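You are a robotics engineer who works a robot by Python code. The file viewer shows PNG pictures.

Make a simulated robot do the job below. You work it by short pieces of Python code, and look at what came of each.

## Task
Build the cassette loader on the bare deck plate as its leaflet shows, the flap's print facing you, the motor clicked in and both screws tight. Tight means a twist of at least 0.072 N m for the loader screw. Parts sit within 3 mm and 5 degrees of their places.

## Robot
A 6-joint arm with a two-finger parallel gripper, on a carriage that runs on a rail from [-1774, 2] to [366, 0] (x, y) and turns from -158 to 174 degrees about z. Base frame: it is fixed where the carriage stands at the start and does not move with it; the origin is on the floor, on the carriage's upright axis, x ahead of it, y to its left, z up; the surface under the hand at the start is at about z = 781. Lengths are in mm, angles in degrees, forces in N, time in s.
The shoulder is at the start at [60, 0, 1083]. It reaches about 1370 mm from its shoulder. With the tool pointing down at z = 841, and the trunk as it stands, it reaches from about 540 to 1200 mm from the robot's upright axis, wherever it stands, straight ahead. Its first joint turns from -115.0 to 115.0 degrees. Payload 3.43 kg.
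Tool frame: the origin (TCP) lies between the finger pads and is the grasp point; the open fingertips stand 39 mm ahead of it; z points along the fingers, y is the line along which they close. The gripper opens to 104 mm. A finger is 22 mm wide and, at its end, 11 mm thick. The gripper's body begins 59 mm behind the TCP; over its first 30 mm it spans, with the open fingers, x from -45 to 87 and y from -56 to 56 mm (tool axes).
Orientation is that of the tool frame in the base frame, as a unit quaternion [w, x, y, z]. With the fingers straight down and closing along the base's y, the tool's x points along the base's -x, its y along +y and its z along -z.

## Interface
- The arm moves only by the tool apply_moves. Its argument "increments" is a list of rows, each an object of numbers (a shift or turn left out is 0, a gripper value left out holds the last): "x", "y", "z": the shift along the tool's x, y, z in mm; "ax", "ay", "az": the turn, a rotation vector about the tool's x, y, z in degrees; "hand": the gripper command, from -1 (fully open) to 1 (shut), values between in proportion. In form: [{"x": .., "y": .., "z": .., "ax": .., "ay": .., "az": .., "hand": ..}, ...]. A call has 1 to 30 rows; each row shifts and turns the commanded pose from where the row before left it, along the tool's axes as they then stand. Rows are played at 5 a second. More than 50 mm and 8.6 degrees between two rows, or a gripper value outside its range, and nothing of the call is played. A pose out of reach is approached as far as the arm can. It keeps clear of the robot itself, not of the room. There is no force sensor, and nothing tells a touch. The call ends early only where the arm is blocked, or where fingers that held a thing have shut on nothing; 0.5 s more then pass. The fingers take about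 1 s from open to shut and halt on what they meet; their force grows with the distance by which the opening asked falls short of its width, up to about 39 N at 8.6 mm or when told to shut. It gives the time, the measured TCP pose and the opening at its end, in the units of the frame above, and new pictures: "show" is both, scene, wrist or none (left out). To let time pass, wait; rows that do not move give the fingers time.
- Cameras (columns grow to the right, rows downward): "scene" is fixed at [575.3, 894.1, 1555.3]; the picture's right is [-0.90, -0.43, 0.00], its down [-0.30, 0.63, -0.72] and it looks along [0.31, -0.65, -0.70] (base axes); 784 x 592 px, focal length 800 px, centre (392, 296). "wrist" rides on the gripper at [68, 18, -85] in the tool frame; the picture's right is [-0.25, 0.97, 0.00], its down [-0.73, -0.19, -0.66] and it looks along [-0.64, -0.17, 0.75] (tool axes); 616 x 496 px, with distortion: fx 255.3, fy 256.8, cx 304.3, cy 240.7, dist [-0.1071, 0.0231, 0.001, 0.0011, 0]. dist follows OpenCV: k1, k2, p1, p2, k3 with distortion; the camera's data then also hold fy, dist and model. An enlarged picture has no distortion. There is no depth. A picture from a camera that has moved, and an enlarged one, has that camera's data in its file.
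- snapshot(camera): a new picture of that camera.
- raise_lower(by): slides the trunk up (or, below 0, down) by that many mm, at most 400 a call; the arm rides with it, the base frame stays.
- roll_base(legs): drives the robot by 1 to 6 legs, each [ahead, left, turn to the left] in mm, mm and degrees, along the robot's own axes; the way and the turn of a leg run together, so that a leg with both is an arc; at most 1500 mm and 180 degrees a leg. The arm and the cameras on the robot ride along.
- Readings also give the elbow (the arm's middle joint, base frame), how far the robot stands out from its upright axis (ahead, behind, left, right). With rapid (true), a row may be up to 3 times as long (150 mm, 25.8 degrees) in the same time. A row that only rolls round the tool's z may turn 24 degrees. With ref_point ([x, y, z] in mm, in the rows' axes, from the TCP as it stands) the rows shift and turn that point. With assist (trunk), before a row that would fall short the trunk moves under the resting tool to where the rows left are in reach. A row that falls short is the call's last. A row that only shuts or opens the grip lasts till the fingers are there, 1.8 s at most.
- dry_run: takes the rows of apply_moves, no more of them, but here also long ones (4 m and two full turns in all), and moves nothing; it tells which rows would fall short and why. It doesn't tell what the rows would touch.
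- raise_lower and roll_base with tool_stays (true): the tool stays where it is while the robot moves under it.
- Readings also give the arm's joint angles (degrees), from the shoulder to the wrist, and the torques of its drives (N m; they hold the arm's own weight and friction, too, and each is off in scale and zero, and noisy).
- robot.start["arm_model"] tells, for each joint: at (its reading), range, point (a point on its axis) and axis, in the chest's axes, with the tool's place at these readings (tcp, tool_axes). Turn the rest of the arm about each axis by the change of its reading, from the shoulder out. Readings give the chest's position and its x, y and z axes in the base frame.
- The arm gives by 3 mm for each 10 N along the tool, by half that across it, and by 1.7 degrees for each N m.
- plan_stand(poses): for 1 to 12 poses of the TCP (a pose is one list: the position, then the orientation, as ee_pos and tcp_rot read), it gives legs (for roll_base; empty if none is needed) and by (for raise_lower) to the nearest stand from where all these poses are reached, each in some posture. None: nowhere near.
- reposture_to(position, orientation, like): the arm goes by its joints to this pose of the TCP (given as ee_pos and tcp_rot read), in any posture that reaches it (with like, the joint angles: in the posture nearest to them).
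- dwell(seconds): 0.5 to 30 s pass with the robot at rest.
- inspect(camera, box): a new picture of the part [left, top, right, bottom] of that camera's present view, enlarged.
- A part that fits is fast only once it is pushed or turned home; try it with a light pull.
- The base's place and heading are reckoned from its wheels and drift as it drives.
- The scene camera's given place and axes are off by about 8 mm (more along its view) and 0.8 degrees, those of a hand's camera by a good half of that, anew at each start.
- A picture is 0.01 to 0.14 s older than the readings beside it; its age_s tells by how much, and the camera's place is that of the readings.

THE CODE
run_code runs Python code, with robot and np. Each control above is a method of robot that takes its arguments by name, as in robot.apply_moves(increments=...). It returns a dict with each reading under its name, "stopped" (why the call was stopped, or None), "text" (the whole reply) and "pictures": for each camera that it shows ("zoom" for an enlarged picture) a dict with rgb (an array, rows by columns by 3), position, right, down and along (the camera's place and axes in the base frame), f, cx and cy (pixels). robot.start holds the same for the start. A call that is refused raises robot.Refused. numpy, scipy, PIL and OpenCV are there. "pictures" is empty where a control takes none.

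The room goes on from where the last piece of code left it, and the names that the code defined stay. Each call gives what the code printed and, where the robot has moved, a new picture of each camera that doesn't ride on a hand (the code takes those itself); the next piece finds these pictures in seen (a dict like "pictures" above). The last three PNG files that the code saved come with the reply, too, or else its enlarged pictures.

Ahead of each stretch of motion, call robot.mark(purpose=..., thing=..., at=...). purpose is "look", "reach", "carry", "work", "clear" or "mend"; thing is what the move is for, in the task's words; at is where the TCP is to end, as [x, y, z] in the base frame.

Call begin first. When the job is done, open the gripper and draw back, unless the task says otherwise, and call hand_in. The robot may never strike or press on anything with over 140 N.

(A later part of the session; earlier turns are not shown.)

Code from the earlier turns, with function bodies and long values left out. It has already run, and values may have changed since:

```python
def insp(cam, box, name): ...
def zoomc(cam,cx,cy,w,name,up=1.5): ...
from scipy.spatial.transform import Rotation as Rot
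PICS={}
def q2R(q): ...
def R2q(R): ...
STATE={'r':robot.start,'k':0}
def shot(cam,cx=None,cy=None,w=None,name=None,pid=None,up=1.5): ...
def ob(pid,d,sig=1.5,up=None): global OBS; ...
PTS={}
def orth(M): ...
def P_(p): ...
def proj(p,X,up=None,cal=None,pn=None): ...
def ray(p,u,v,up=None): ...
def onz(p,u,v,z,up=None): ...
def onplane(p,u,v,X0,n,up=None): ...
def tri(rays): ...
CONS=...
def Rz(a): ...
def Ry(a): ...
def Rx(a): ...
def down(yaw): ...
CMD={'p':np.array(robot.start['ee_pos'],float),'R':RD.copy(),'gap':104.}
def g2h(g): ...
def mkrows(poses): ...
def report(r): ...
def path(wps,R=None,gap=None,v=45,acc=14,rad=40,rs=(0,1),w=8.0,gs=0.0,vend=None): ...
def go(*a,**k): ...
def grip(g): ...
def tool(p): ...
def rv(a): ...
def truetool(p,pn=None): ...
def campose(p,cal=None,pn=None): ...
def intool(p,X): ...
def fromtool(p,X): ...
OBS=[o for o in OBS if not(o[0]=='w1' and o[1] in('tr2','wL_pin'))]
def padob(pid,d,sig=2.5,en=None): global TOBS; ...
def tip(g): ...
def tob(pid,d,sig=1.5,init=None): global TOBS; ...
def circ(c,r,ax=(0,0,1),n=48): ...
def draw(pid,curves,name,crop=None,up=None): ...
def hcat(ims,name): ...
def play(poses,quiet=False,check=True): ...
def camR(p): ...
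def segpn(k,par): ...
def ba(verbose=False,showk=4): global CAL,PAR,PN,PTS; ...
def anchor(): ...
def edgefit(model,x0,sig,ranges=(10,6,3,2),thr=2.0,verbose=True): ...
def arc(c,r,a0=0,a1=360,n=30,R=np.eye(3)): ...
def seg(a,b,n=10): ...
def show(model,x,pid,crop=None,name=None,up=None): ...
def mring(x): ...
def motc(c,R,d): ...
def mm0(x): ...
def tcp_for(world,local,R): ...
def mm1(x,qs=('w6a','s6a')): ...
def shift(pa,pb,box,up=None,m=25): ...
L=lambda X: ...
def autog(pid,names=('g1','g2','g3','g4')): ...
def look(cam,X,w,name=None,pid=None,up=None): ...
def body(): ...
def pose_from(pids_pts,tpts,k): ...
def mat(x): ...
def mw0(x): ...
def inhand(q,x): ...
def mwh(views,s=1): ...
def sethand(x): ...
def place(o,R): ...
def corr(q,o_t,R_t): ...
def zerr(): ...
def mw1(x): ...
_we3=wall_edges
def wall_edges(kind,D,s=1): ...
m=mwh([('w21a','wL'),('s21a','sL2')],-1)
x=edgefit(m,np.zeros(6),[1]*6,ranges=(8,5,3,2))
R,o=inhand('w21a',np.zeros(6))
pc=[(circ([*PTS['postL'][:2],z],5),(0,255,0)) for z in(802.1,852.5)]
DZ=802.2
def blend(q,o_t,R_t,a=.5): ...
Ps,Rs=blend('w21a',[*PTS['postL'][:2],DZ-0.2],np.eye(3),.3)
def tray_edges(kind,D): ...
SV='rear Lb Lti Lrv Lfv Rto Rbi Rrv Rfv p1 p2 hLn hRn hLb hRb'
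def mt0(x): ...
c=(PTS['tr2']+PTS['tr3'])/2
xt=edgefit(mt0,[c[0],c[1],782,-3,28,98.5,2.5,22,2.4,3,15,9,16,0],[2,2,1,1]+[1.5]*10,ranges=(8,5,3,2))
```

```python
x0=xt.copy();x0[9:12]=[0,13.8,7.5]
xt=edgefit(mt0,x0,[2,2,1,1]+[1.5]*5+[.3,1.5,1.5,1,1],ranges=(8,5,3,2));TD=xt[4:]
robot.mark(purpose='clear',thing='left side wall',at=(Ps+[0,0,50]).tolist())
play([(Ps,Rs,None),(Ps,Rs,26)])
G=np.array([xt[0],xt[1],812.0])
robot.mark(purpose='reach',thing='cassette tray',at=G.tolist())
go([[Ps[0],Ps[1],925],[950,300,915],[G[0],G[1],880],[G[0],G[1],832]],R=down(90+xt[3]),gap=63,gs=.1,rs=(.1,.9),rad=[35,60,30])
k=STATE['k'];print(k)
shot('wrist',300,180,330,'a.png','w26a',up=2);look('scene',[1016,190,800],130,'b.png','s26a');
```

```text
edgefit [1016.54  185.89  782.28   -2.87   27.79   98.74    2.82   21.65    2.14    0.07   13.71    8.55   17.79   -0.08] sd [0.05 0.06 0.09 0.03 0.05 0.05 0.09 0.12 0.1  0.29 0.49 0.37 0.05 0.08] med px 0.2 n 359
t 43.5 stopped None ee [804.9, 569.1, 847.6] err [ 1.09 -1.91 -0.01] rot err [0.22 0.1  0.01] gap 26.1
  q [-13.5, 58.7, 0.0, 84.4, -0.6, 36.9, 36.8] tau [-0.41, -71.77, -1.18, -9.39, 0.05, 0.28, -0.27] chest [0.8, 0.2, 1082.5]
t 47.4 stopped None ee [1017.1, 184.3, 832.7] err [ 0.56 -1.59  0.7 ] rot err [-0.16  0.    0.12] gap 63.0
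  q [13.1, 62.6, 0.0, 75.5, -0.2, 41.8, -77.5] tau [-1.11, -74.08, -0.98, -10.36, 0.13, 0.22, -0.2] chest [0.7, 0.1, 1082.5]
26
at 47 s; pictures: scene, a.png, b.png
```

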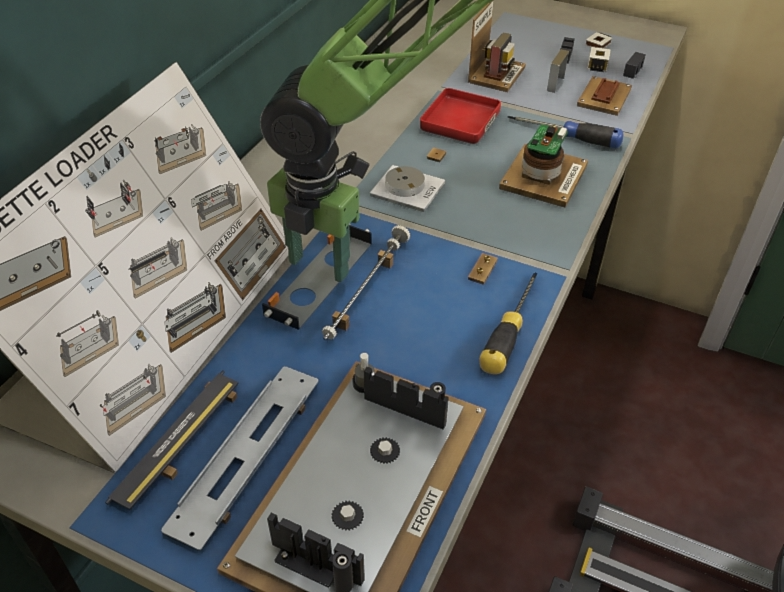

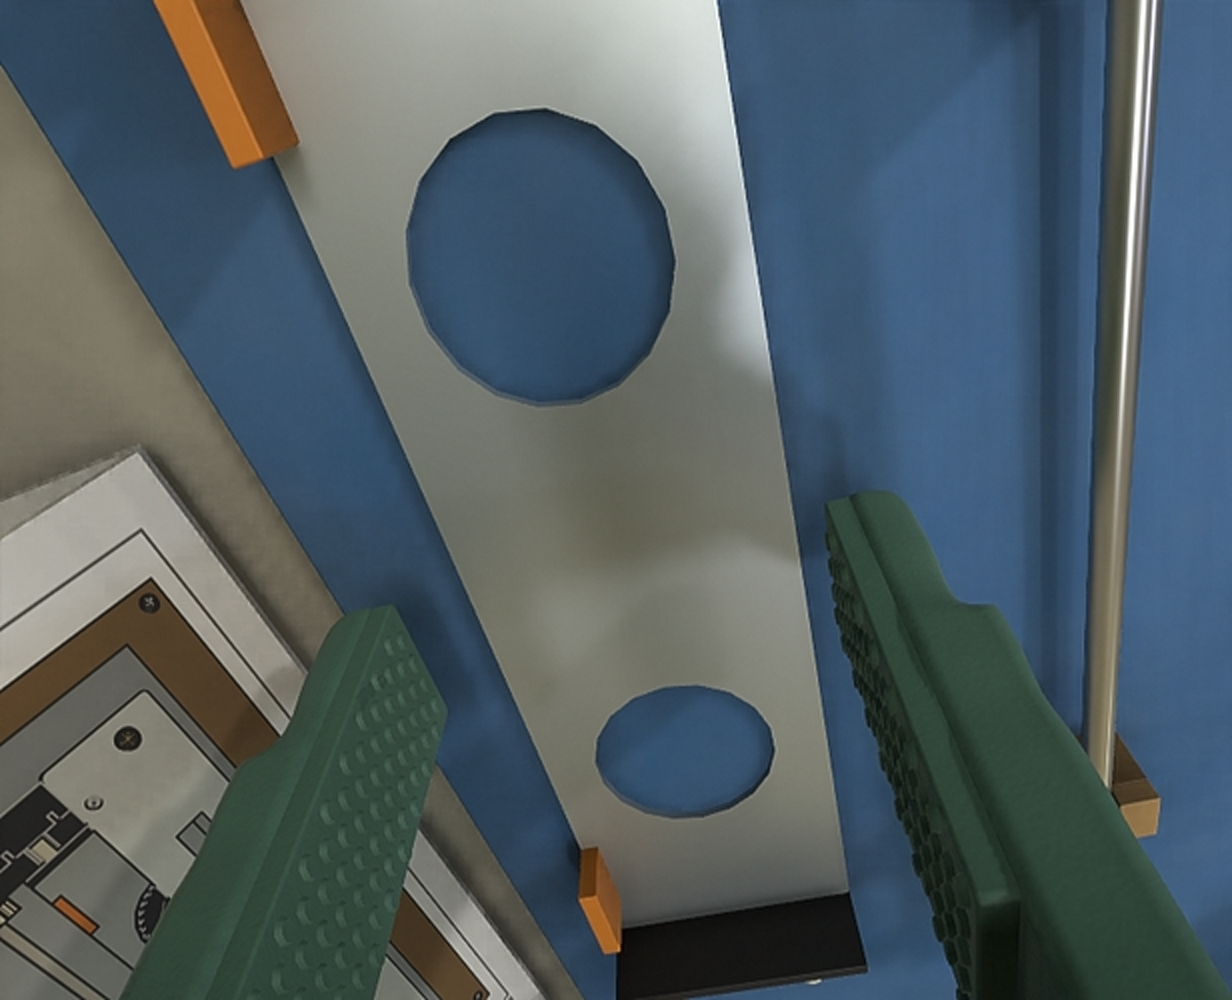

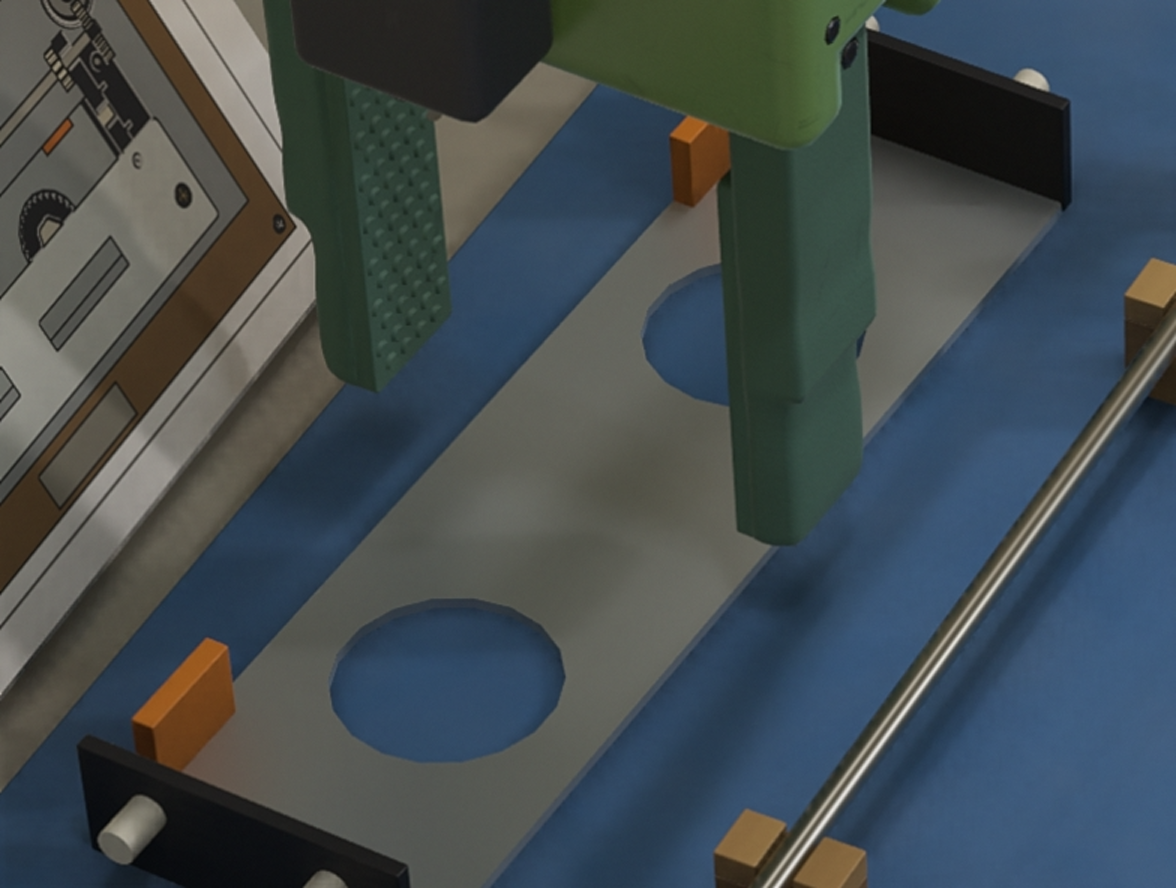

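```python
ob('w26a',dict(or2=(232,167),or2b=(298,144),tr5=(868,972),lf1=(149,603),lf2=(127,739),or3=(598,848)),1.3)
ob('s26a',dict(or2=(670,134),or2b=(693,206),tr5=(408,865),lf1=(278,223),lf2=(183,195),or3=(229,646)),1.3)
padob('s26a',{(-1,-1,'zt'):(376,392),(1,-1,'zt'):(452,312)},2,'e63');padob('w26a',{(1,-1,'zt'):(395,604),(-1,-1,'zt'):(447,712),(1,1,'zt'):(826,503)},2,'e63')
ba(['tr']);anchor()
WV='frontR rearR frontL Lbi Lfi hRs hLs'
def mt1(x):
    R=Rz(x[3]);return mt0(x)+[('w26a',e@R.T+x[:3]) for e in tray_edges(WV,x[4:])]
xt=edgefit(mt1,xt,[2,2,1,1]+[1.5]*5+[.3,1.5,1.5,1,1],ranges=(5,3,2));TD=xt[4:]
print('tray in tool',intool('w26a',xt[:3]),np.degrees(Rot.from_matrix(truetool('w26a')[0]@down(90+xt[3]).T).as_rotvec()))
shot('scene',405,400,130,'a.png','s26b');shot('scene',315,545,130,'b.png','s26c');
```

```text
cost 161.4 dof 366
scene [-0.78 -5.16  7.1  -0.31  0.47 -0.23] [1.41 1.33 1.6  0.06 0.07 0.08]
wrist [ 2.28 -3.37  5.25  0.54  0.24  0.1 ] [0.16 0.66 0.78 0.07 0.07 0.05]
{'pw': 10.72, 'zt': 38.08, 'zb': -31.14, 'dy': 0.74, 'e50': -9.7, 'e38': -11.99, 'Sx': 0.06, 'Sy': -0.03, 'Sz': -0.06, 'Sa': 0.03, 'Sb': -0.01, 'Sc': 0.03, 'e24': -14.54, 'e63': -7.66}
 pn 15 [ 0.06 -0.27  0.01  0.08 -0.2  -0.07]
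 pn 18 [-0.55 -0.41  0.25  0.1  -0.03 -0.01]
 pn 21 [ 0.14 -0.2   0.75 -0.02  0.3  -0.02]
 pn 26 [ 0.33  0.25  0.01  0.07 -0.08  0.01]
  outlier w26a or3 [-21.08   2.39]
  outlier w1 (1, 1, 'zb') [[-0.8   3.07]]
  outlier w4a (1, 1, 'zt') [[ 2.9  -2.25]]
tr2 [992.9  286.11 804.71] [0.78 0.67 1.28]
tr3 [1039.02   88.85  804.16] [0.92 0.93 1.42]
tr4 [983.93  90.49 803.67] [0.67 0.58 1.17]
trP1 [1036.29  292.7   797.71] [0.83 0.71 1.3 ]
trP2 [1004.65  294.15  797.7 ] [0.8  0.68 1.28]
tr5 [992.46 284.6  805.95] [0.63 0.69 1.18]
edgefit [1015.89  186.43  782.96   -2.91   27.9    98.56    2.62   21.78    2.15    0.14   13.71    8.61   17.76    0.02] sd [0.03 0.05 0.07 0.02 0.03 0.06 0.1  0.12 0.08 0.29 0.48 0.36 0.04 0.06] med px 0.23 n 456
tray in tool [-0.06  1.21 48.97] [ 0.1  -0.09  0.08]
at 47 s; pictures: a.png, b.png
```

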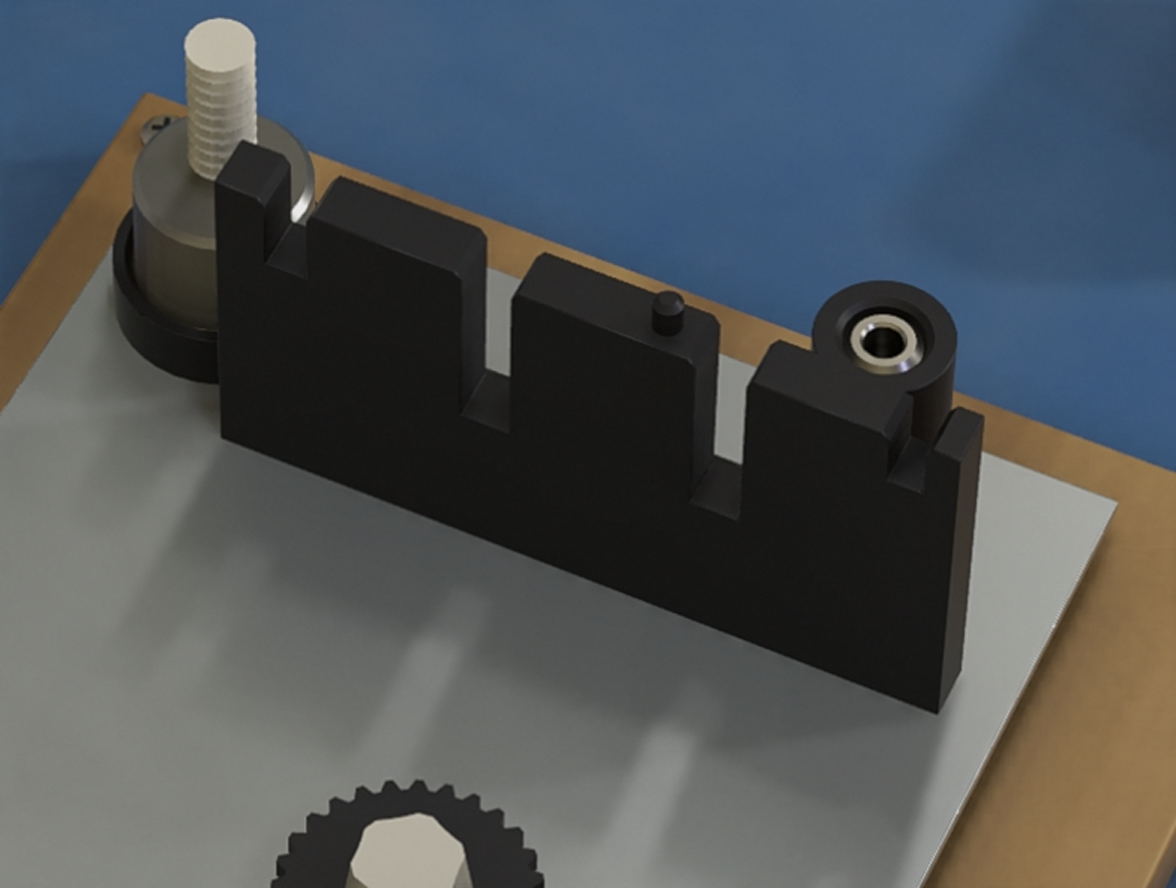

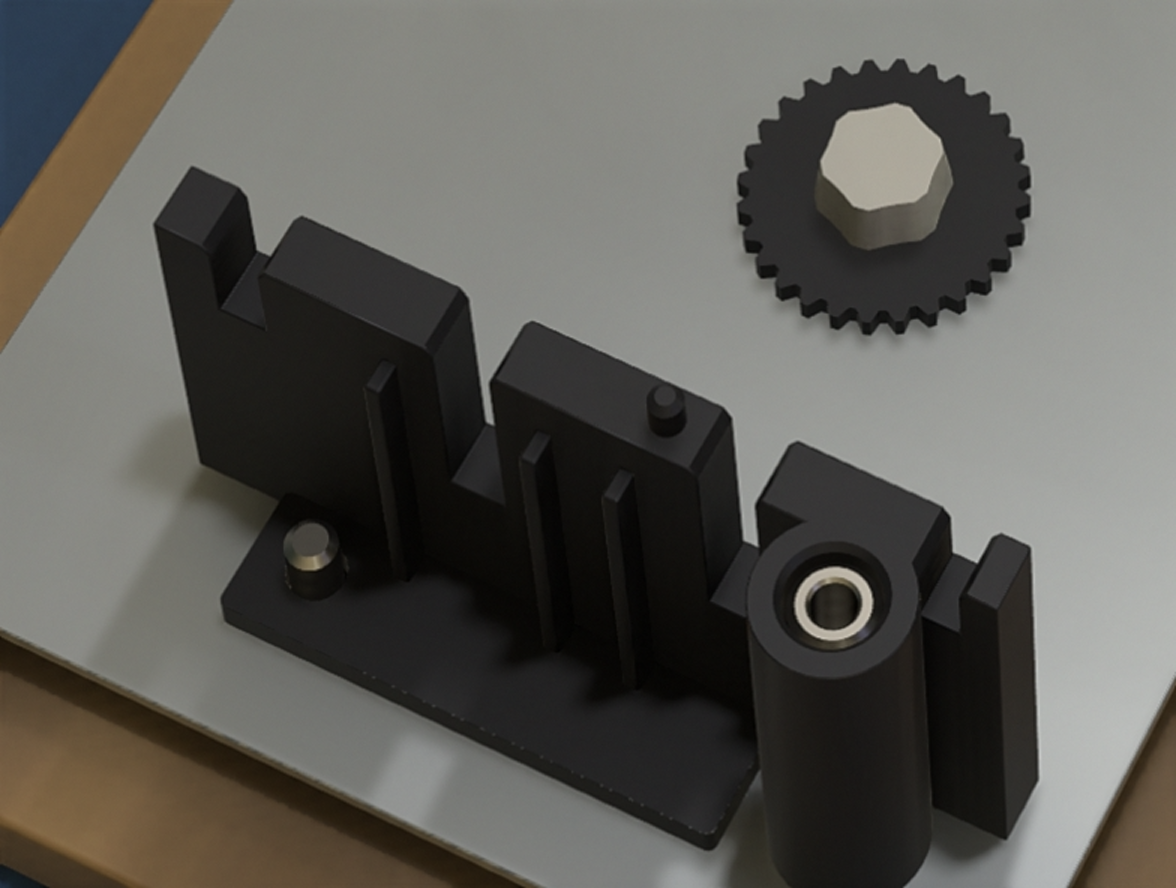

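```python
OBS=[o for o in OBS if o[1]!='or3']
ob('s26b',dict(postR=(883,341),plFR=(1118,504),dR_pin=(669,298),wormD=(220,44)),1.2);ob('s26c',dict(postL=(834,604),pinL=(310,540),dL_pin=(665,396),dL_tri=(193,166),dL_tfi=(1030,546)),1.2)
ba([]);anchor();xt=edgefit(mt1,xt,[2,2,1,1]+[1.5]*5+[.3,1.5,1.5,1,1],ranges=(3,2));TD=xt[4:]
d=xt[:3]-truetool('w26a')[1];print(d)
G=np.array([CMD['p'][0]+d[0],CMD['p'][1]+d[1],812.2]);Rg=down(90+xt[3])
play([(G+[0,0,h],Rg,None) for h in (16,10,6,3.8,2.6)]+[(G+[0,0,1.2],Rg,50),(G,Rg,50),(G,Rg,50),(G,Rg,50)])
k=STATE['k'];print(k,zerr())
shot('wrist',300,185,260,'a.png','w27a',up=2);look('scene',[1016,190,790],100,'b.png','s27a',up=1.5);
```

```text
cost 108.5 dof 373
scene [-0.76 -5.28  6.93 -0.31  0.47 -0.23] [1.41 1.33 1.6  0.06 0.07 0.08]
wrist [ 2.25 -3.32  5.2   0.56  0.26  0.1 ] [0.16 0.66 0.78 0.07 0.07 0.05]
{'pw': 10.72, 'zt': 38.09, 'zb': -31.17, 'dy': 0.75, 'e50': -9.71, 'e38': -11.99, 'Sx': -0.05, 'Sy': 0.07, 'Sz': 0.01, 'Sa': -0.01, 'Sb': 0.01, 'Sc': 0.01, 'e24': -14.54, 'e63': -7.75}
 pn 15 [ 0.06 -0.25  0.02  0.09 -0.2  -0.09]
 pn 18 [-0.55 -0.42  0.22  0.11 -0.05 -0.02]
 pn 21 [ 0.19 -0.19  0.84 -0.02  0.29 -0.03]
 pn 26 [ 0.16  0.26 -0.05 -0.03 -0.04  0.13]
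  outlier w1 (1, 1, 'zb') [[-0.72  3.  ]]
  outlier w4a (1, 1, 'zt') [[ 2.93 -2.28]]
edgefit [1015.75  186.4   783.     -2.87   28.02   98.69    2.83   21.53    2.05    0.23   13.81    8.68   17.72    0.06] sd [0.03 0.05 0.07 0.02 0.03 0.06 0.11 0.13 0.08 0.3  0.5  0.37 0.04 0.05] med px 0.24 n 457
[ -1.08   0.08 -48.9 ]
t 49.3 stopped None ee [1015.7, 184.8, 812.9] err [ 0.12 -1.34  0.7 ] rot err [-0.16  0.    0.12] gap 50.0
  q [13.1, 63.7, 0.0, 75.6, -0.2, 40.7, -77.5] tau [-0.97, -70.48, -1.66, -9.86, 0.24, 0.21, -0.3] chest [0.6, 0.1, 1082.6]
27 -0.20000000000006823
at 49 s; pictures: scene, a.png, b.png
```

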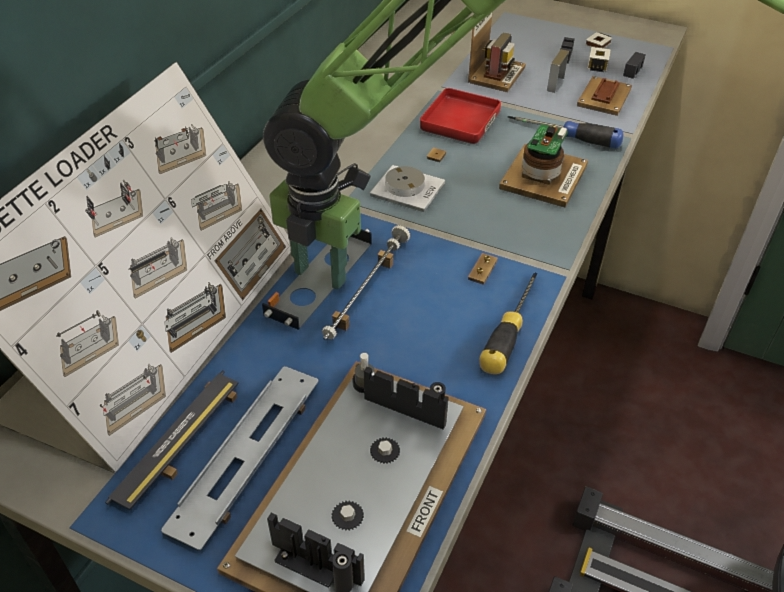

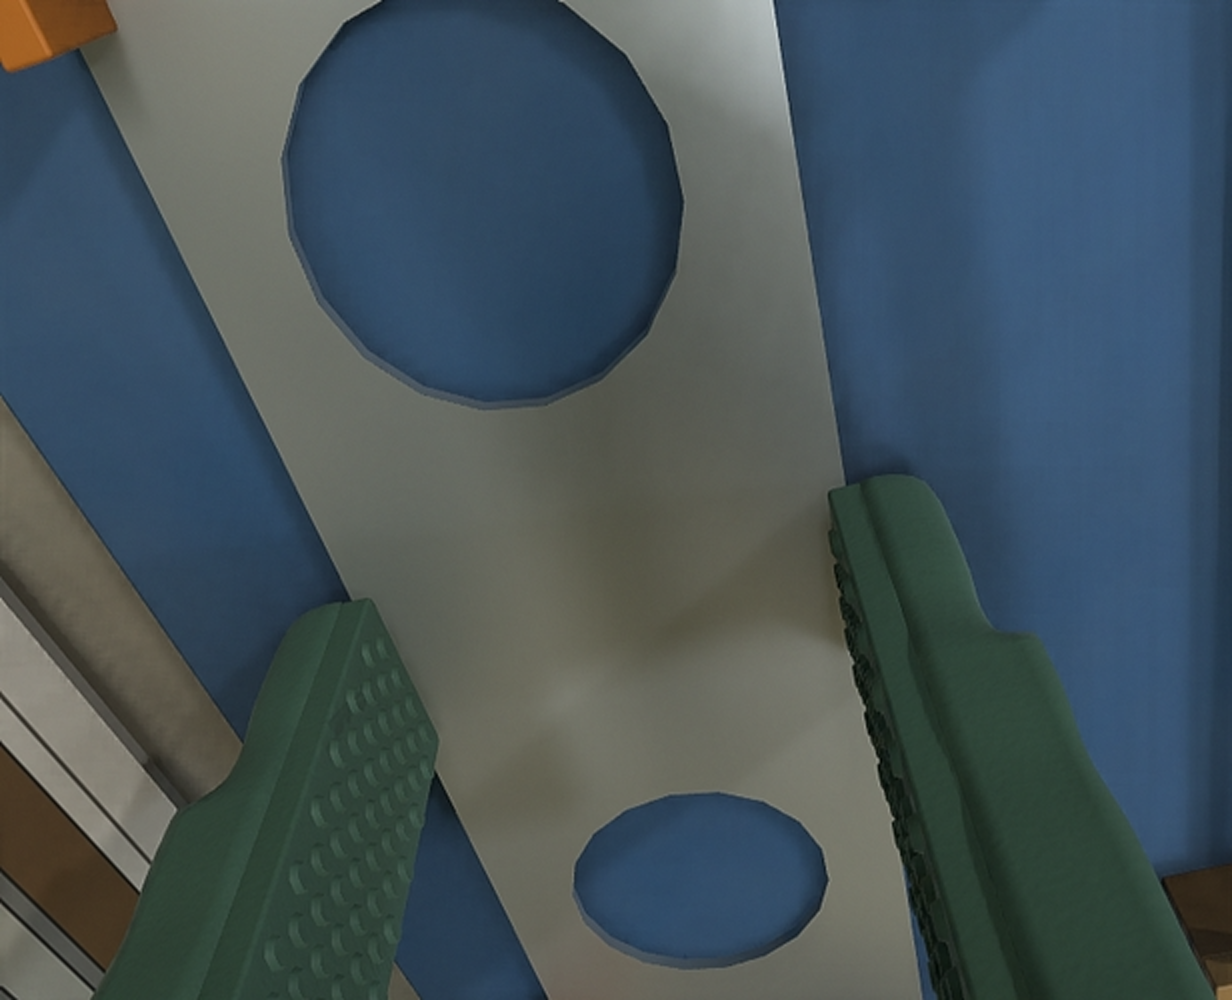

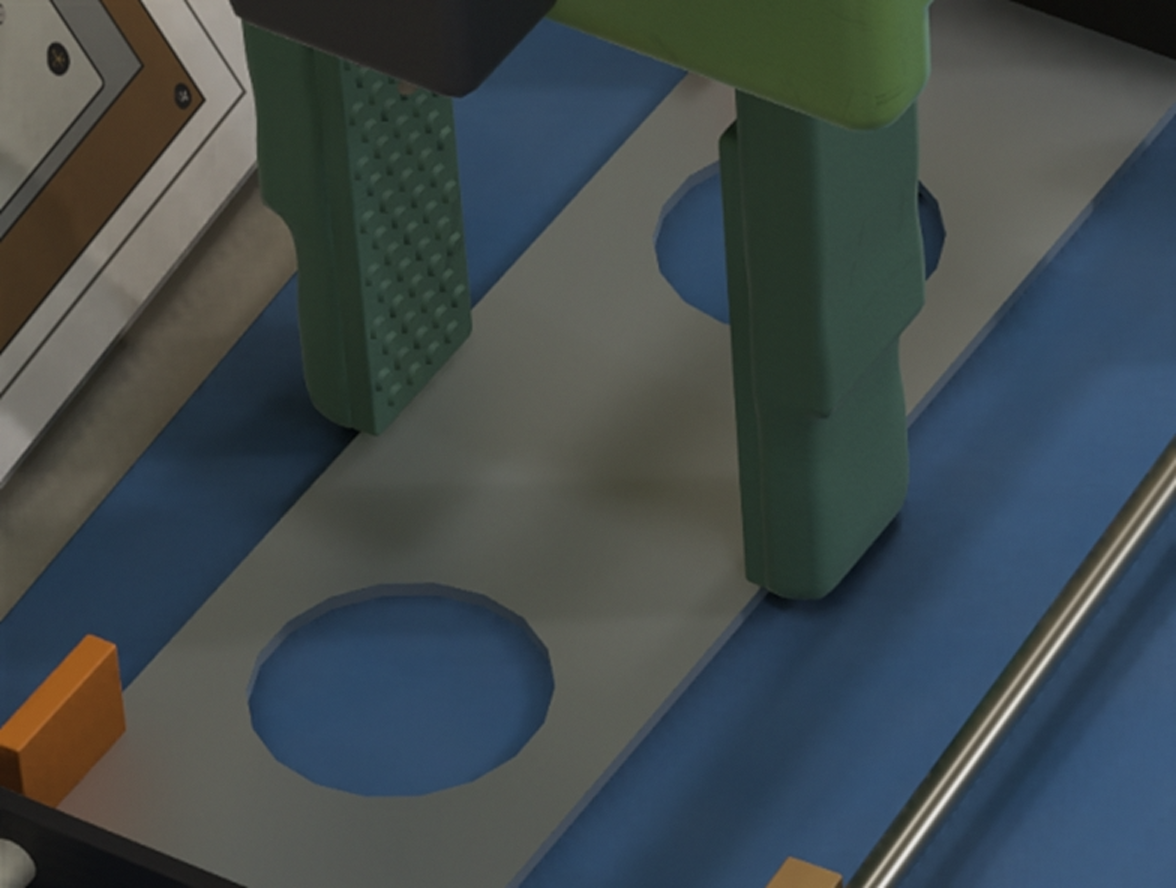

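```python
def trayrel(q,x0,kd=WV,sig=(2,2,2,.3,.3,.3),ranges=(8,5,3,2)):
    Rt,t=truetool(q);R0=down(90).T
    def m(x): return [(q,(e@(R0@rv(x[3:])).T+x[:3])@Rt.T+t) for e in tray_edges(kd,TD)]
    return edgefit(m,x0,sig,ranges=ranges)
shot('wrist',300,190,350,None,'w27b',up=2)
x26=trayrel('w26a',[0,1,48.9,0,0,0]);x27=trayrel('w27b',[0,0,30.2,0,0,0],'frontR rearR Lbi Lfi hRs hLs')
print('tray moved?',edgefit(lambda x:[('s27a',e@Rz(x[2]).T+[x[0],x[1],xt[2]]) for e in tray_edges('hLn hLb',TD)],[xt[0],xt[1],xt[3]],[1,1,.1],ranges=(4,2)))
```

```text
edgefit [-0.13  1.18 49.01  0.09  0.03 -0.14] sd [0.05 0.03 0.11 0.08 0.21 0.04] med px 0.06 n 104
edgefit [-0.19 -0.29 30.82  0.11 -0.06 -0.13] sd [0.05 0.04 0.1  0.07 0.21 0.05] med px 0.05 n 90
edgefit [1015.83  186.48   -2.87] sd [0.11 0.05 0.1 ] med px 0.24 n 29
tray moved? [1015.83  186.48   -2.87]
at 49 s; pictures: 231_zoom.png
```

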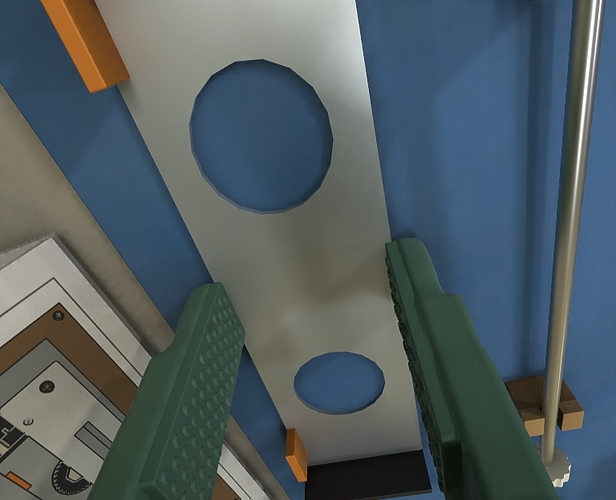

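```python
def tip(g): return 38.55-0.181*(104-g)
G=G+[0.25,0,0]
robot.mark(purpose='mend',thing='cassette tray',at=[float(G[0]),float(G[1]),811.3])
play([(G+[0,0,2.4],Rg,None),(G+[0,0,2.8],Rg,60),(G+[0,0,2.8],Rg,60),(G+[0,0,2.2],Rg,60),(G+[0,0,.6],Rg,60),(G+[0,0,-.8],Rg,60)])
shot('wrist',300,190,350,None,'w28b',up=2);x28=trayrel('w28b',[0,0,30.5,0,0,0])
assert STATE['r']['finger_gap']>58.5 and abs(x28[1])<1.3
grip(50)
shot('wrist',300,190,350,None,'w29b',up=2);x29=trayrel('w29b',[0,0,30,0,0,0])
shot('wrist',300,200,190,None,'w29a',up=1);look('scene',[1016,190,790],70,None,'s29a',up=1);hcat([PICS['w29a']['rgb'],PICS['s29a']['rgb']],'a.png')
```

```text
t 50.9 stopped None ee [1016.5, 184.7, 815.0] err [ 0.67 -1.44  3.6 ] rot err [-0.09 -0.4   0.12] gap 59.1
  q [13.1, 63.6, 0.0, 75.8, -0.2, 40.4, -77.4] tau [0.04, -66.31, 0.82, -9.05, 0.03, 0.18, -0.11] chest [0.2, 0.6, 1083.1]
edgefit [ 0.46 -2.64 32.34  0.06  0.2  -0.18] sd [0.05 0.03 0.1  0.08 0.25 0.04] med px 0.07 n 104
Traceback (most recent call last):
  File "code50", line 7, in <module>
    assert STATE['r']['finger_gap']>58.5 and abs(x28[1])<1.3
           ^^^^^^^^^^^^^^^^^^^^^^^^^^^^^^^^^^^^^^^^^^^^^^^^^
AssertionError
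at 51 s; pictures: scene, 234_zoom.png
```

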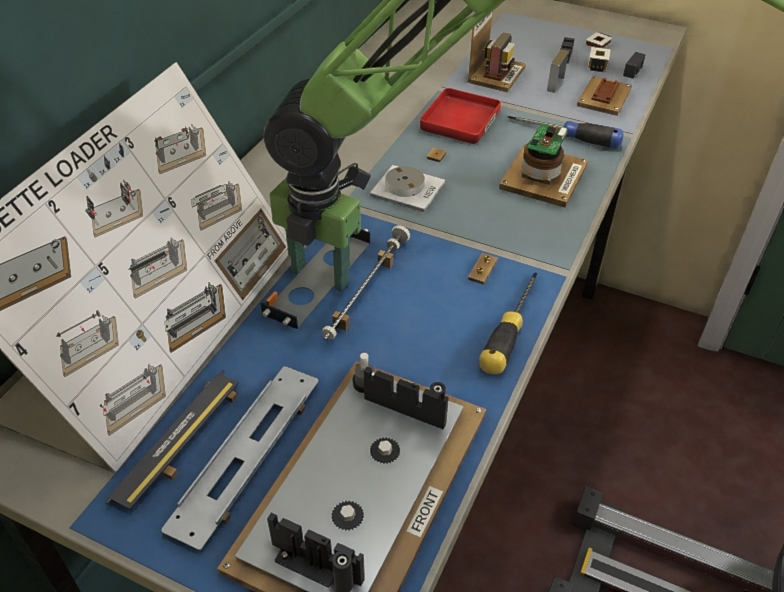

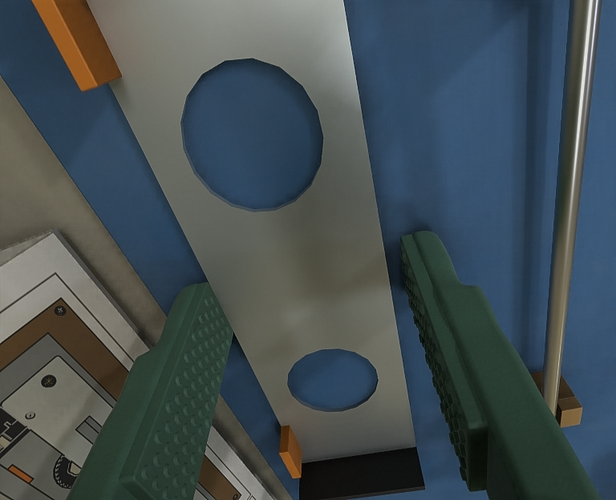

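```python
G2=G+Rg@[0.3,-2.6,0]
play([(G+[0,0,3.5],Rg,None),(G+[0,0,6.5],Rg,None),((G+G2)/2+[0,0,7],Rg,64),(G2+[0,0,6.5],Rg,64),(G2+[0,0,4.5],Rg,64),(G2+[0,0,2.2],Rg,64),(G2+[0,0,.2],Rg,64)])
shot('wrist',300,190,350,None,'w29b',up=2);x29=trayrel('w29b',[0,0,31.3,0,0,0])
assert abs(x29[1])<2.5 and x29[2]<32.3
play([(G2+[0,0,-.9],Rg,None),(G2+[0,0,-.9],Rg,50)])
shot('wrist',300,190,350,None,'w30b',up=2);x30=trayrel('w30b',[0,0,30,0,0,0])
shot('wrist',300,200,190,None,'w30a',up=1);look('scene',[1018,190,790],70,None,'s30a',up=1);hcat([PICS['w30a']['rgb'],PICS['s30a']['rgb']],'a.png')
```

```text
t 52.5 stopped None ee [1018.9, 183.3, 813.0] err [ 0.49 -2.41  0.6 ] rot err [-0.09 -0.24  0.12] gap 63.5
  q [13.2, 63.8, 0.0, 75.3, -0.2, 40.8, -77.5] tau [-2.28, -70.16, -1.49, -9.41, 0.42, 0.02, -0.26] chest [0.3, 0.6, 1083.0]
edgefit [-0.59  0.21 31.48  0.07  0.09 -0.19] sd [0.05 0.03 0.1  0.07 0.21 0.04] med px 0.06 n 104
t 53.2 stopped None ee [1018.5, 183.3, 813.6] err [ 0.09 -2.41  2.3 ] rot err [-0.08 -0.08  0.03] gap 56.2
  q [13.2, 63.9, 0.0, 75.2, -0.1, 40.9, -77.7] tau [0.62, -73.32, -0.63, -10.21, 0.52, 0.24, -0.33] chest [0.4, 0.6, 1082.9]
edgefit [-0.57 -0.06 29.87  0.02  0.04 -0.21] sd [0.05 0.03 0.09 0.07 0.2  0.04] med px 0.05 n 104
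at 53 s; pictures: scene, a.png
```

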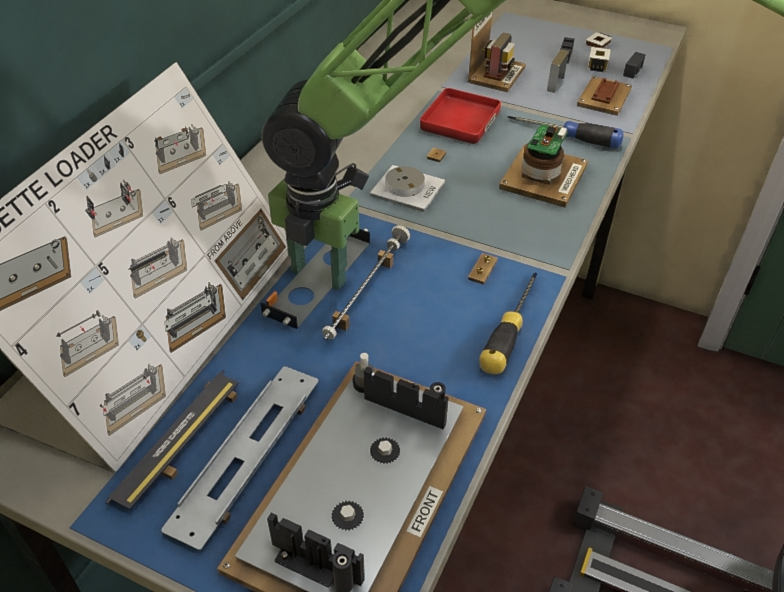

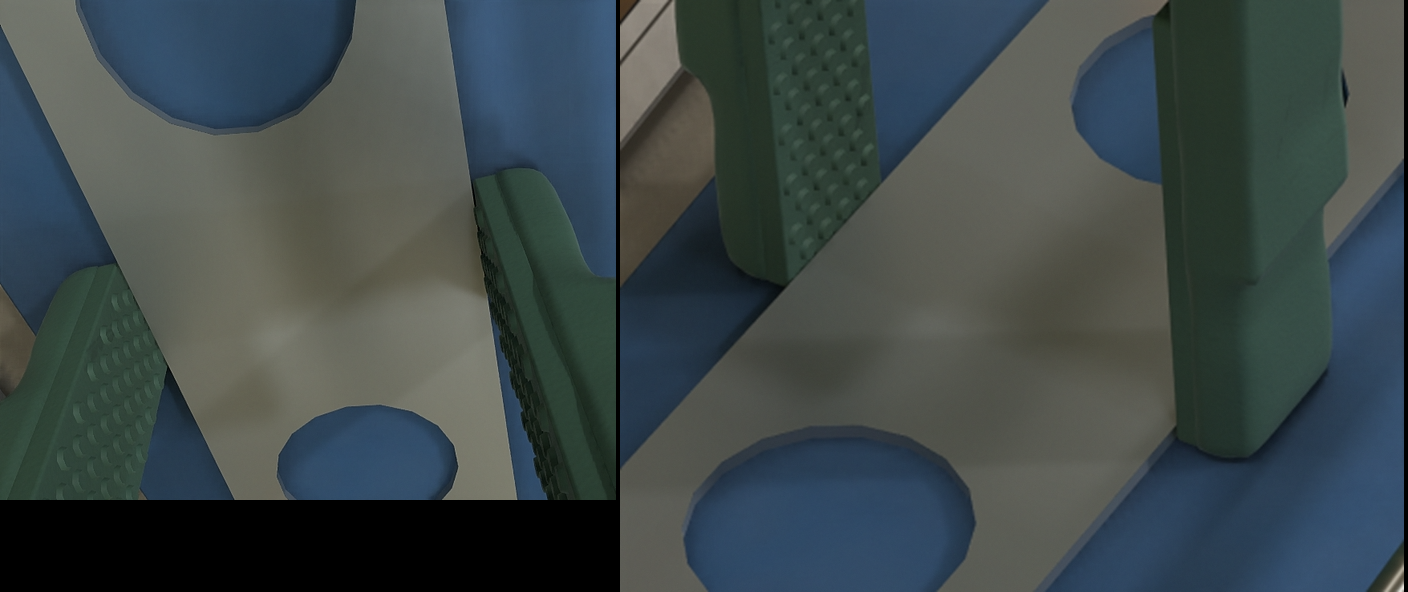

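```python
DC=(PTS['postR']+PTS['postL'])/2;dd=(PTS['postL']-PTS['postR'])+(PTS['pinL']-PTS['pinR']);DY=np.degrees(np.arctan2(-dd[0],dd[1]));print(DC,DY)
TC=DC+Rz(DY)@[32,0,0]
robot.mark(purpose='carry',thing='cassette tray',at=[float(TC[0]),float(TC[1]),846.])
play([(G2+[0,0,h],Rg,None) for h in (1,4,9,15)])
shot('wrist',300,190,350,None,'w31b',up=2);x31=trayrel('w31b',x30,sig=(2,2,2,2,2,2))
assert np.abs(x31-x30).max()<1 and STATE['r']['finger_gap']>55
HAND={'o':x31[:3].copy(),'R':down(90).T@rv(x31[3:])}
Pt,Rt=place([TC[0],TC[1],859],Rz(DY))
go([[G2[0],G2[1],920],[Pt[0],Pt[1],920],Pt],R=Rt,rs=(.2,.8),rad=[45,22],v=32,acc=8)
k=STATE['k'];print(k)
shot('wrist',300,190,350,None,'w32b',up=2);x32=trayrel('w32b',x31,sig=(2,2,2,2,2,2))
shot('wrist',310,180,400,'a.png','w32a',up=2);look('scene',[800,545,850],170,'b.png','s32a');
```

```text
[770.42 465.07 853.8 ] -0.008416401129337565
t 54.5 stopped None ee [1017.6, 183.5, 828.4] err [-0.81 -2.21  1.2 ] rot err [-0.08  0.08  0.03] gap 56.2
  q [13.2, 62.9, 0.0, 75.5, -0.1, 41.6, -77.6] tau [0.55, -76.01, 0.74, -11.19, 0.07, 0.4, -0.23] chest [-1.3, -0.7, 1082.1]
edgefit [-0.61 -0.05 29.88  0.01 -0.01 -0.22] sd [0.05 0.03 0.1  0.07 0.27 0.04] med px 0.06 n 104
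t 58.5 stopped None ee [802.9, 462.9, 887.1] err [ 0.52 -1.56 -1.78] rot err [ 0.26 -0.09 -0.21] gap 56.2
  q [-7.7, 52.8, 0.0, 94.3, 0.4, 32.8, -60.0] tau [-1.81, -70.32, -0.61, -8.49, 0.21, 0.2, -0.24] chest [-1.4, -0.7, 1082.1]
32
edgefit [-0.57 -0.04 29.84  0.03  0.24 -0.17] sd [0.05 0.03 0.11 0.08 0.27 0.04] med px 0.07 n 95
at 58 s; pictures: scene, a.png, b.png
```

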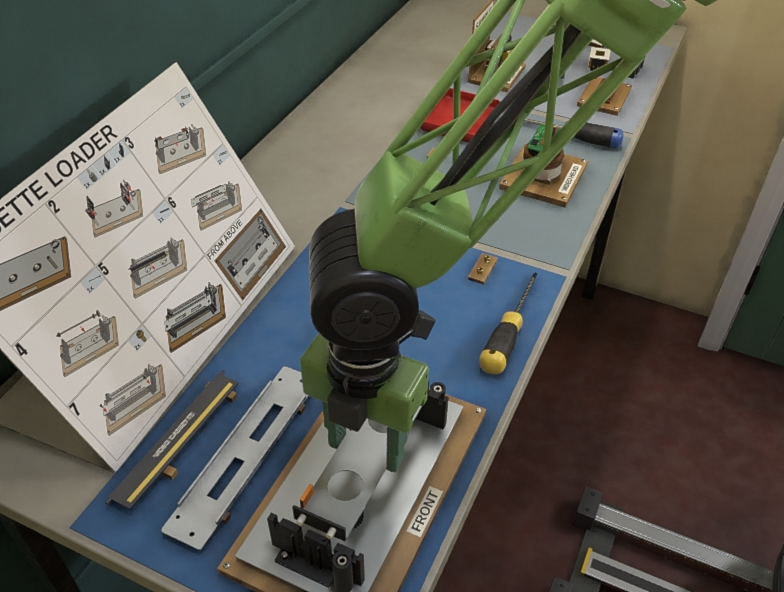

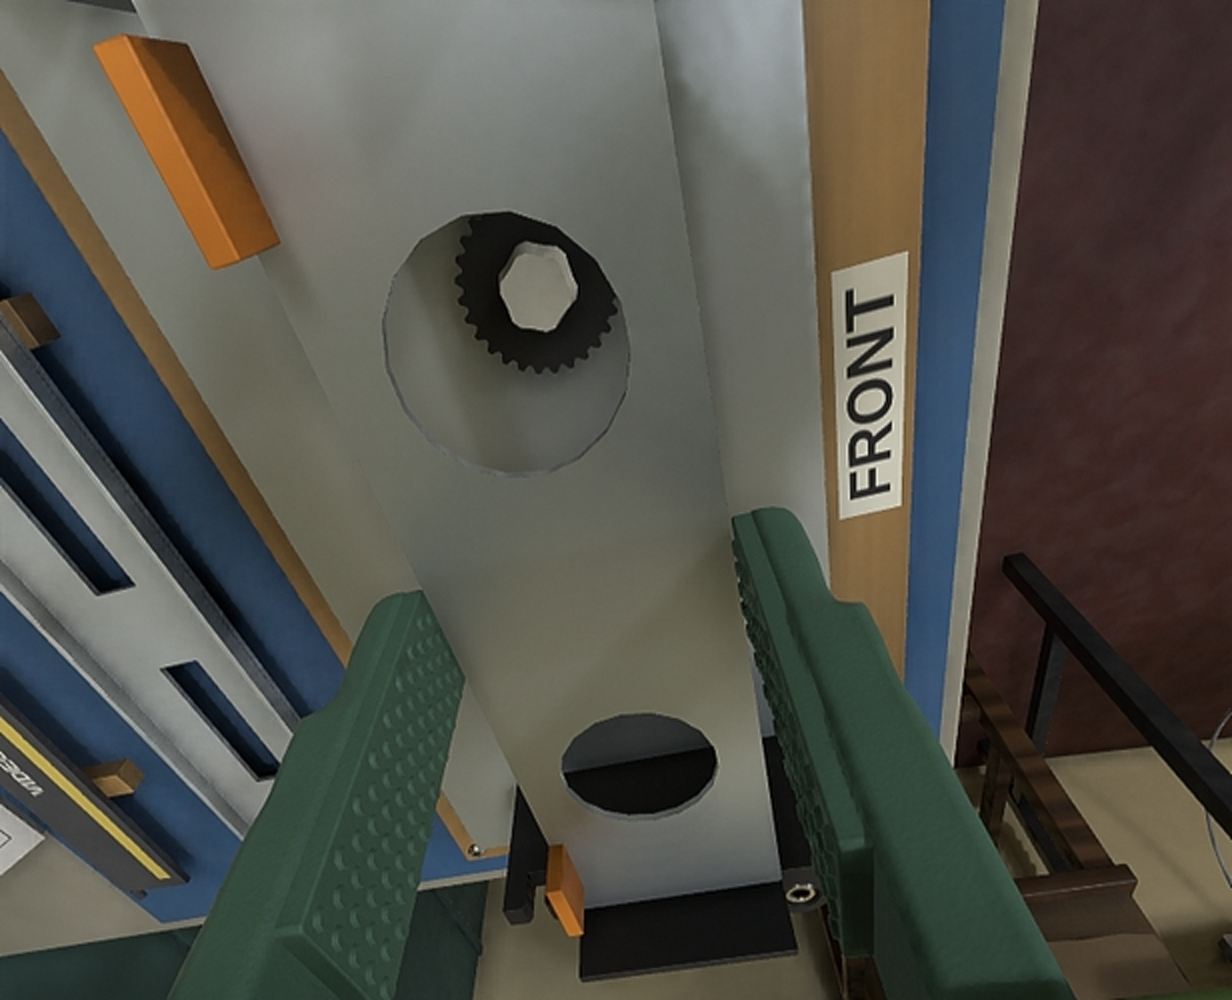

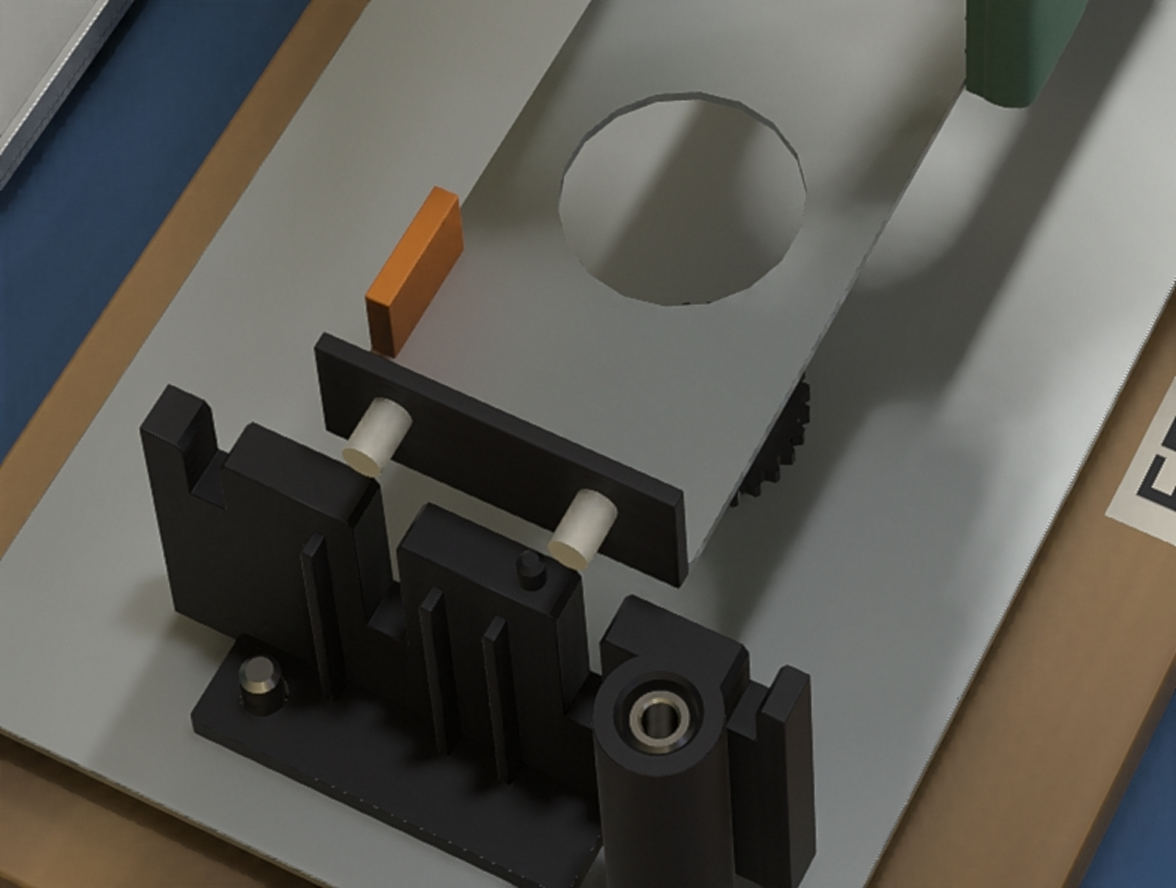

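```python
ob('w32a',dict(lbRR=(831,272),lbFR=(908,251),lbFL=(901,505),lbRL=(839,520),reelR=(536,291),postL=(800,894),bsRL=(474,851)),1.3)
ob('w21a',dict(lbFL=(116,233),lbRL=(166,330)),1.3);ob('w0c',dict(lbFL=(543,154),lbRL=(529,202),lbFR=(369,200),lbRR=(363,245)),1.3)
ob('s32a',dict(lbRL=(1106,516),postL=(660,720),pinL=(259,669)),1.2);ob('w15a',dict(lbRR=(814,29)),1.2)
ba(['post']);anchor()
HAND={'o':x31[:3].copy(),'R':down(90).T@rv(x31[3:])}
def mth(views):
    def m(x):
        out=[]
        for q,kd in views:
            R,o=inhand(q,x);out+=[(q,e@R.T+o) for e in tray_edges(kd,TD)]
        return out
    return m
m=mth([('w32b',WV),('s32a','Lb Lti Lrv Lfv hLn hLb')]);x=edgefit(m,np.zeros(6),[.5]*6,ranges=(5,3,2));sethand(x)
DC=(PTS['postR']+PTS['postL'])/2;TC=DC+[32,0,0]
R,o=inhand('w32b',np.zeros(6));print('centre off',o-TC,np.degrees(Rot.from_matrix(R).as_rotvec()))
print('tray ends',o+R@[0,TD[1],0],o+R@[0,-TD[1],0])
print('left wall inner top',onz('s26c',193,166,854.6),onz('s26c',1030,546,854.6),'right wall inner bottom',onz('s26b',220,437,802.9),onz('s26b',938,714,802.9))
show(m,np.zeros(6),'s32a',(280,60,860,620),'a.png');
```

```text
cost 117.2 dof 395
scene [-0.45 -5.24  7.   -0.31  0.45 -0.22] [1.4  1.32 1.56 0.06 0.07 0.08]
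wrist [ 2.27 -3.33  5.17  0.56  0.25  0.1 ] [0.15 0.66 0.77 0.07 0.07 0.05]
{'pw': 10.72, 'zt': 38.1, 'zb': -31.19, 'dy': 0.76, 'e50': -9.71, 'e38': -11.99, 'Sx': 0.07, 'Sy': -0.06, 'Sz': -0.1, 'Sa': 0.01, 'Sb': -0.04, 'Sc': -0.01, 'e24': -14.56, 'e63': -7.77}
 pn 18 [-0.58 -0.4   0.31  0.11 -0.03 -0.01]
 pn 21 [ 0.03 -0.15  0.85  0.01  0.32 -0.09]
 pn 26 [ 0.1   0.28 -0.04 -0.03 -0.04  0.14]
 pn 32 [ 0.61 -0.06 -0.51  0.03 -0.14  0.08]
  outlier w1 (1, 1, 'zb') [[-0.71  3.  ]]
  outlier w4a (1, 1, 'zt') [[ 2.99 -2.27]]
postR [770.46 351.34 853.96] [0.55 0.56 1.13]
postL [770.29 578.97 853.97] [0.82 0.73 1.12]
edgefit [ 0.   -0.36  0.16  0.22  0.12  0.02] sd [0.03 0.04 0.08 0.06 0.16 0.03] med px 0.26 n 164
centre off [ 0.87 -0.53  4.57] [ 0.26 -0.06  0.09]
tray ends [803.09 563.32 858.98] [803.4  365.93 858.08]
left wall inner top [856.24 564.46 854.6 ] [754.85 564.74 854.6 ] right wall inner bottom [856.16 364.95 802.9 ] [754.35 364.97 802.9 ]
at 58 s; pictures: a.png
```

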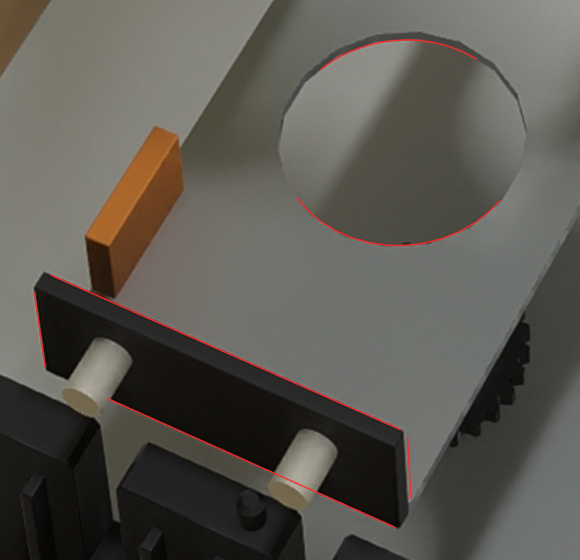

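```python
Ps,Rs=blend('w32b',[802.35,464.95,816],np.eye(3),.5)
play([(Ps+[0,0,h],Rs,None) for h in (41.5,40,38,36,34)])
shot('wrist',300,190,350,None,'w33b',up=2);x=trayrel('w33b',x31,sig=(2,2,2,2,2,2))
assert np.abs(x-x31).max()<.7
play([(Ps+[0,0,h],Rs,None) for h in (31,28,25,21,16,11,7,4,2,.5,-.7)])
shot('wrist',300,190,350,None,'w34b',up=2);x=trayrel('w34b',x31,sig=(2,2,2,2,2,2))
print(STATE['k'])
shot('wrist',310,180,400,'a.png','w34a',up=1.5);look('scene',[800,545,840],170,'b.png','s34a');
```

```text
t 59.9 stopped None ee [800.8, 463.1, 879.5] err [-1.14 -1.75 -0.47] rot err [ 0.01 -0.21 -0.15] gap 56.2
  q [-7.9, 53.2, 0.0, 94.5, -0.5, 32.2, -59.0] tau [0.12, -70.43, -1.88, -9.46, 0.0, 0.3, -0.33] chest [-1.4, -0.6, 1082.1]
edgefit [-0.54 -0.03 29.81  0.03  0.25 -0.18] sd [0.05 0.04 0.11 0.08 0.26 0.04] med px 0.08 n 101
t 62.3 stopped None ee [801.8, 461.6, 846.1] err [-0.14 -3.25  0.83] rot err [ 0.01 -0.21 -0.15] gap 56.2
  q [-7.9, 55.5, 0.0, 94.5, -0.5, 30.0, -59.1] tau [-0.36, -70.67, -0.3, -8.19, -0.14, 0.28, -0.05] chest [-1.4, -0.7, 1082.1]
edgefit [-0.58 -0.06 29.92  0.1   0.07 -0.15] sd [0.05 0.04 0.1  0.08 0.26 0.04] med px 0.05 n 101
34
at 62 s; pictures: scene, a.png, b.png
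```

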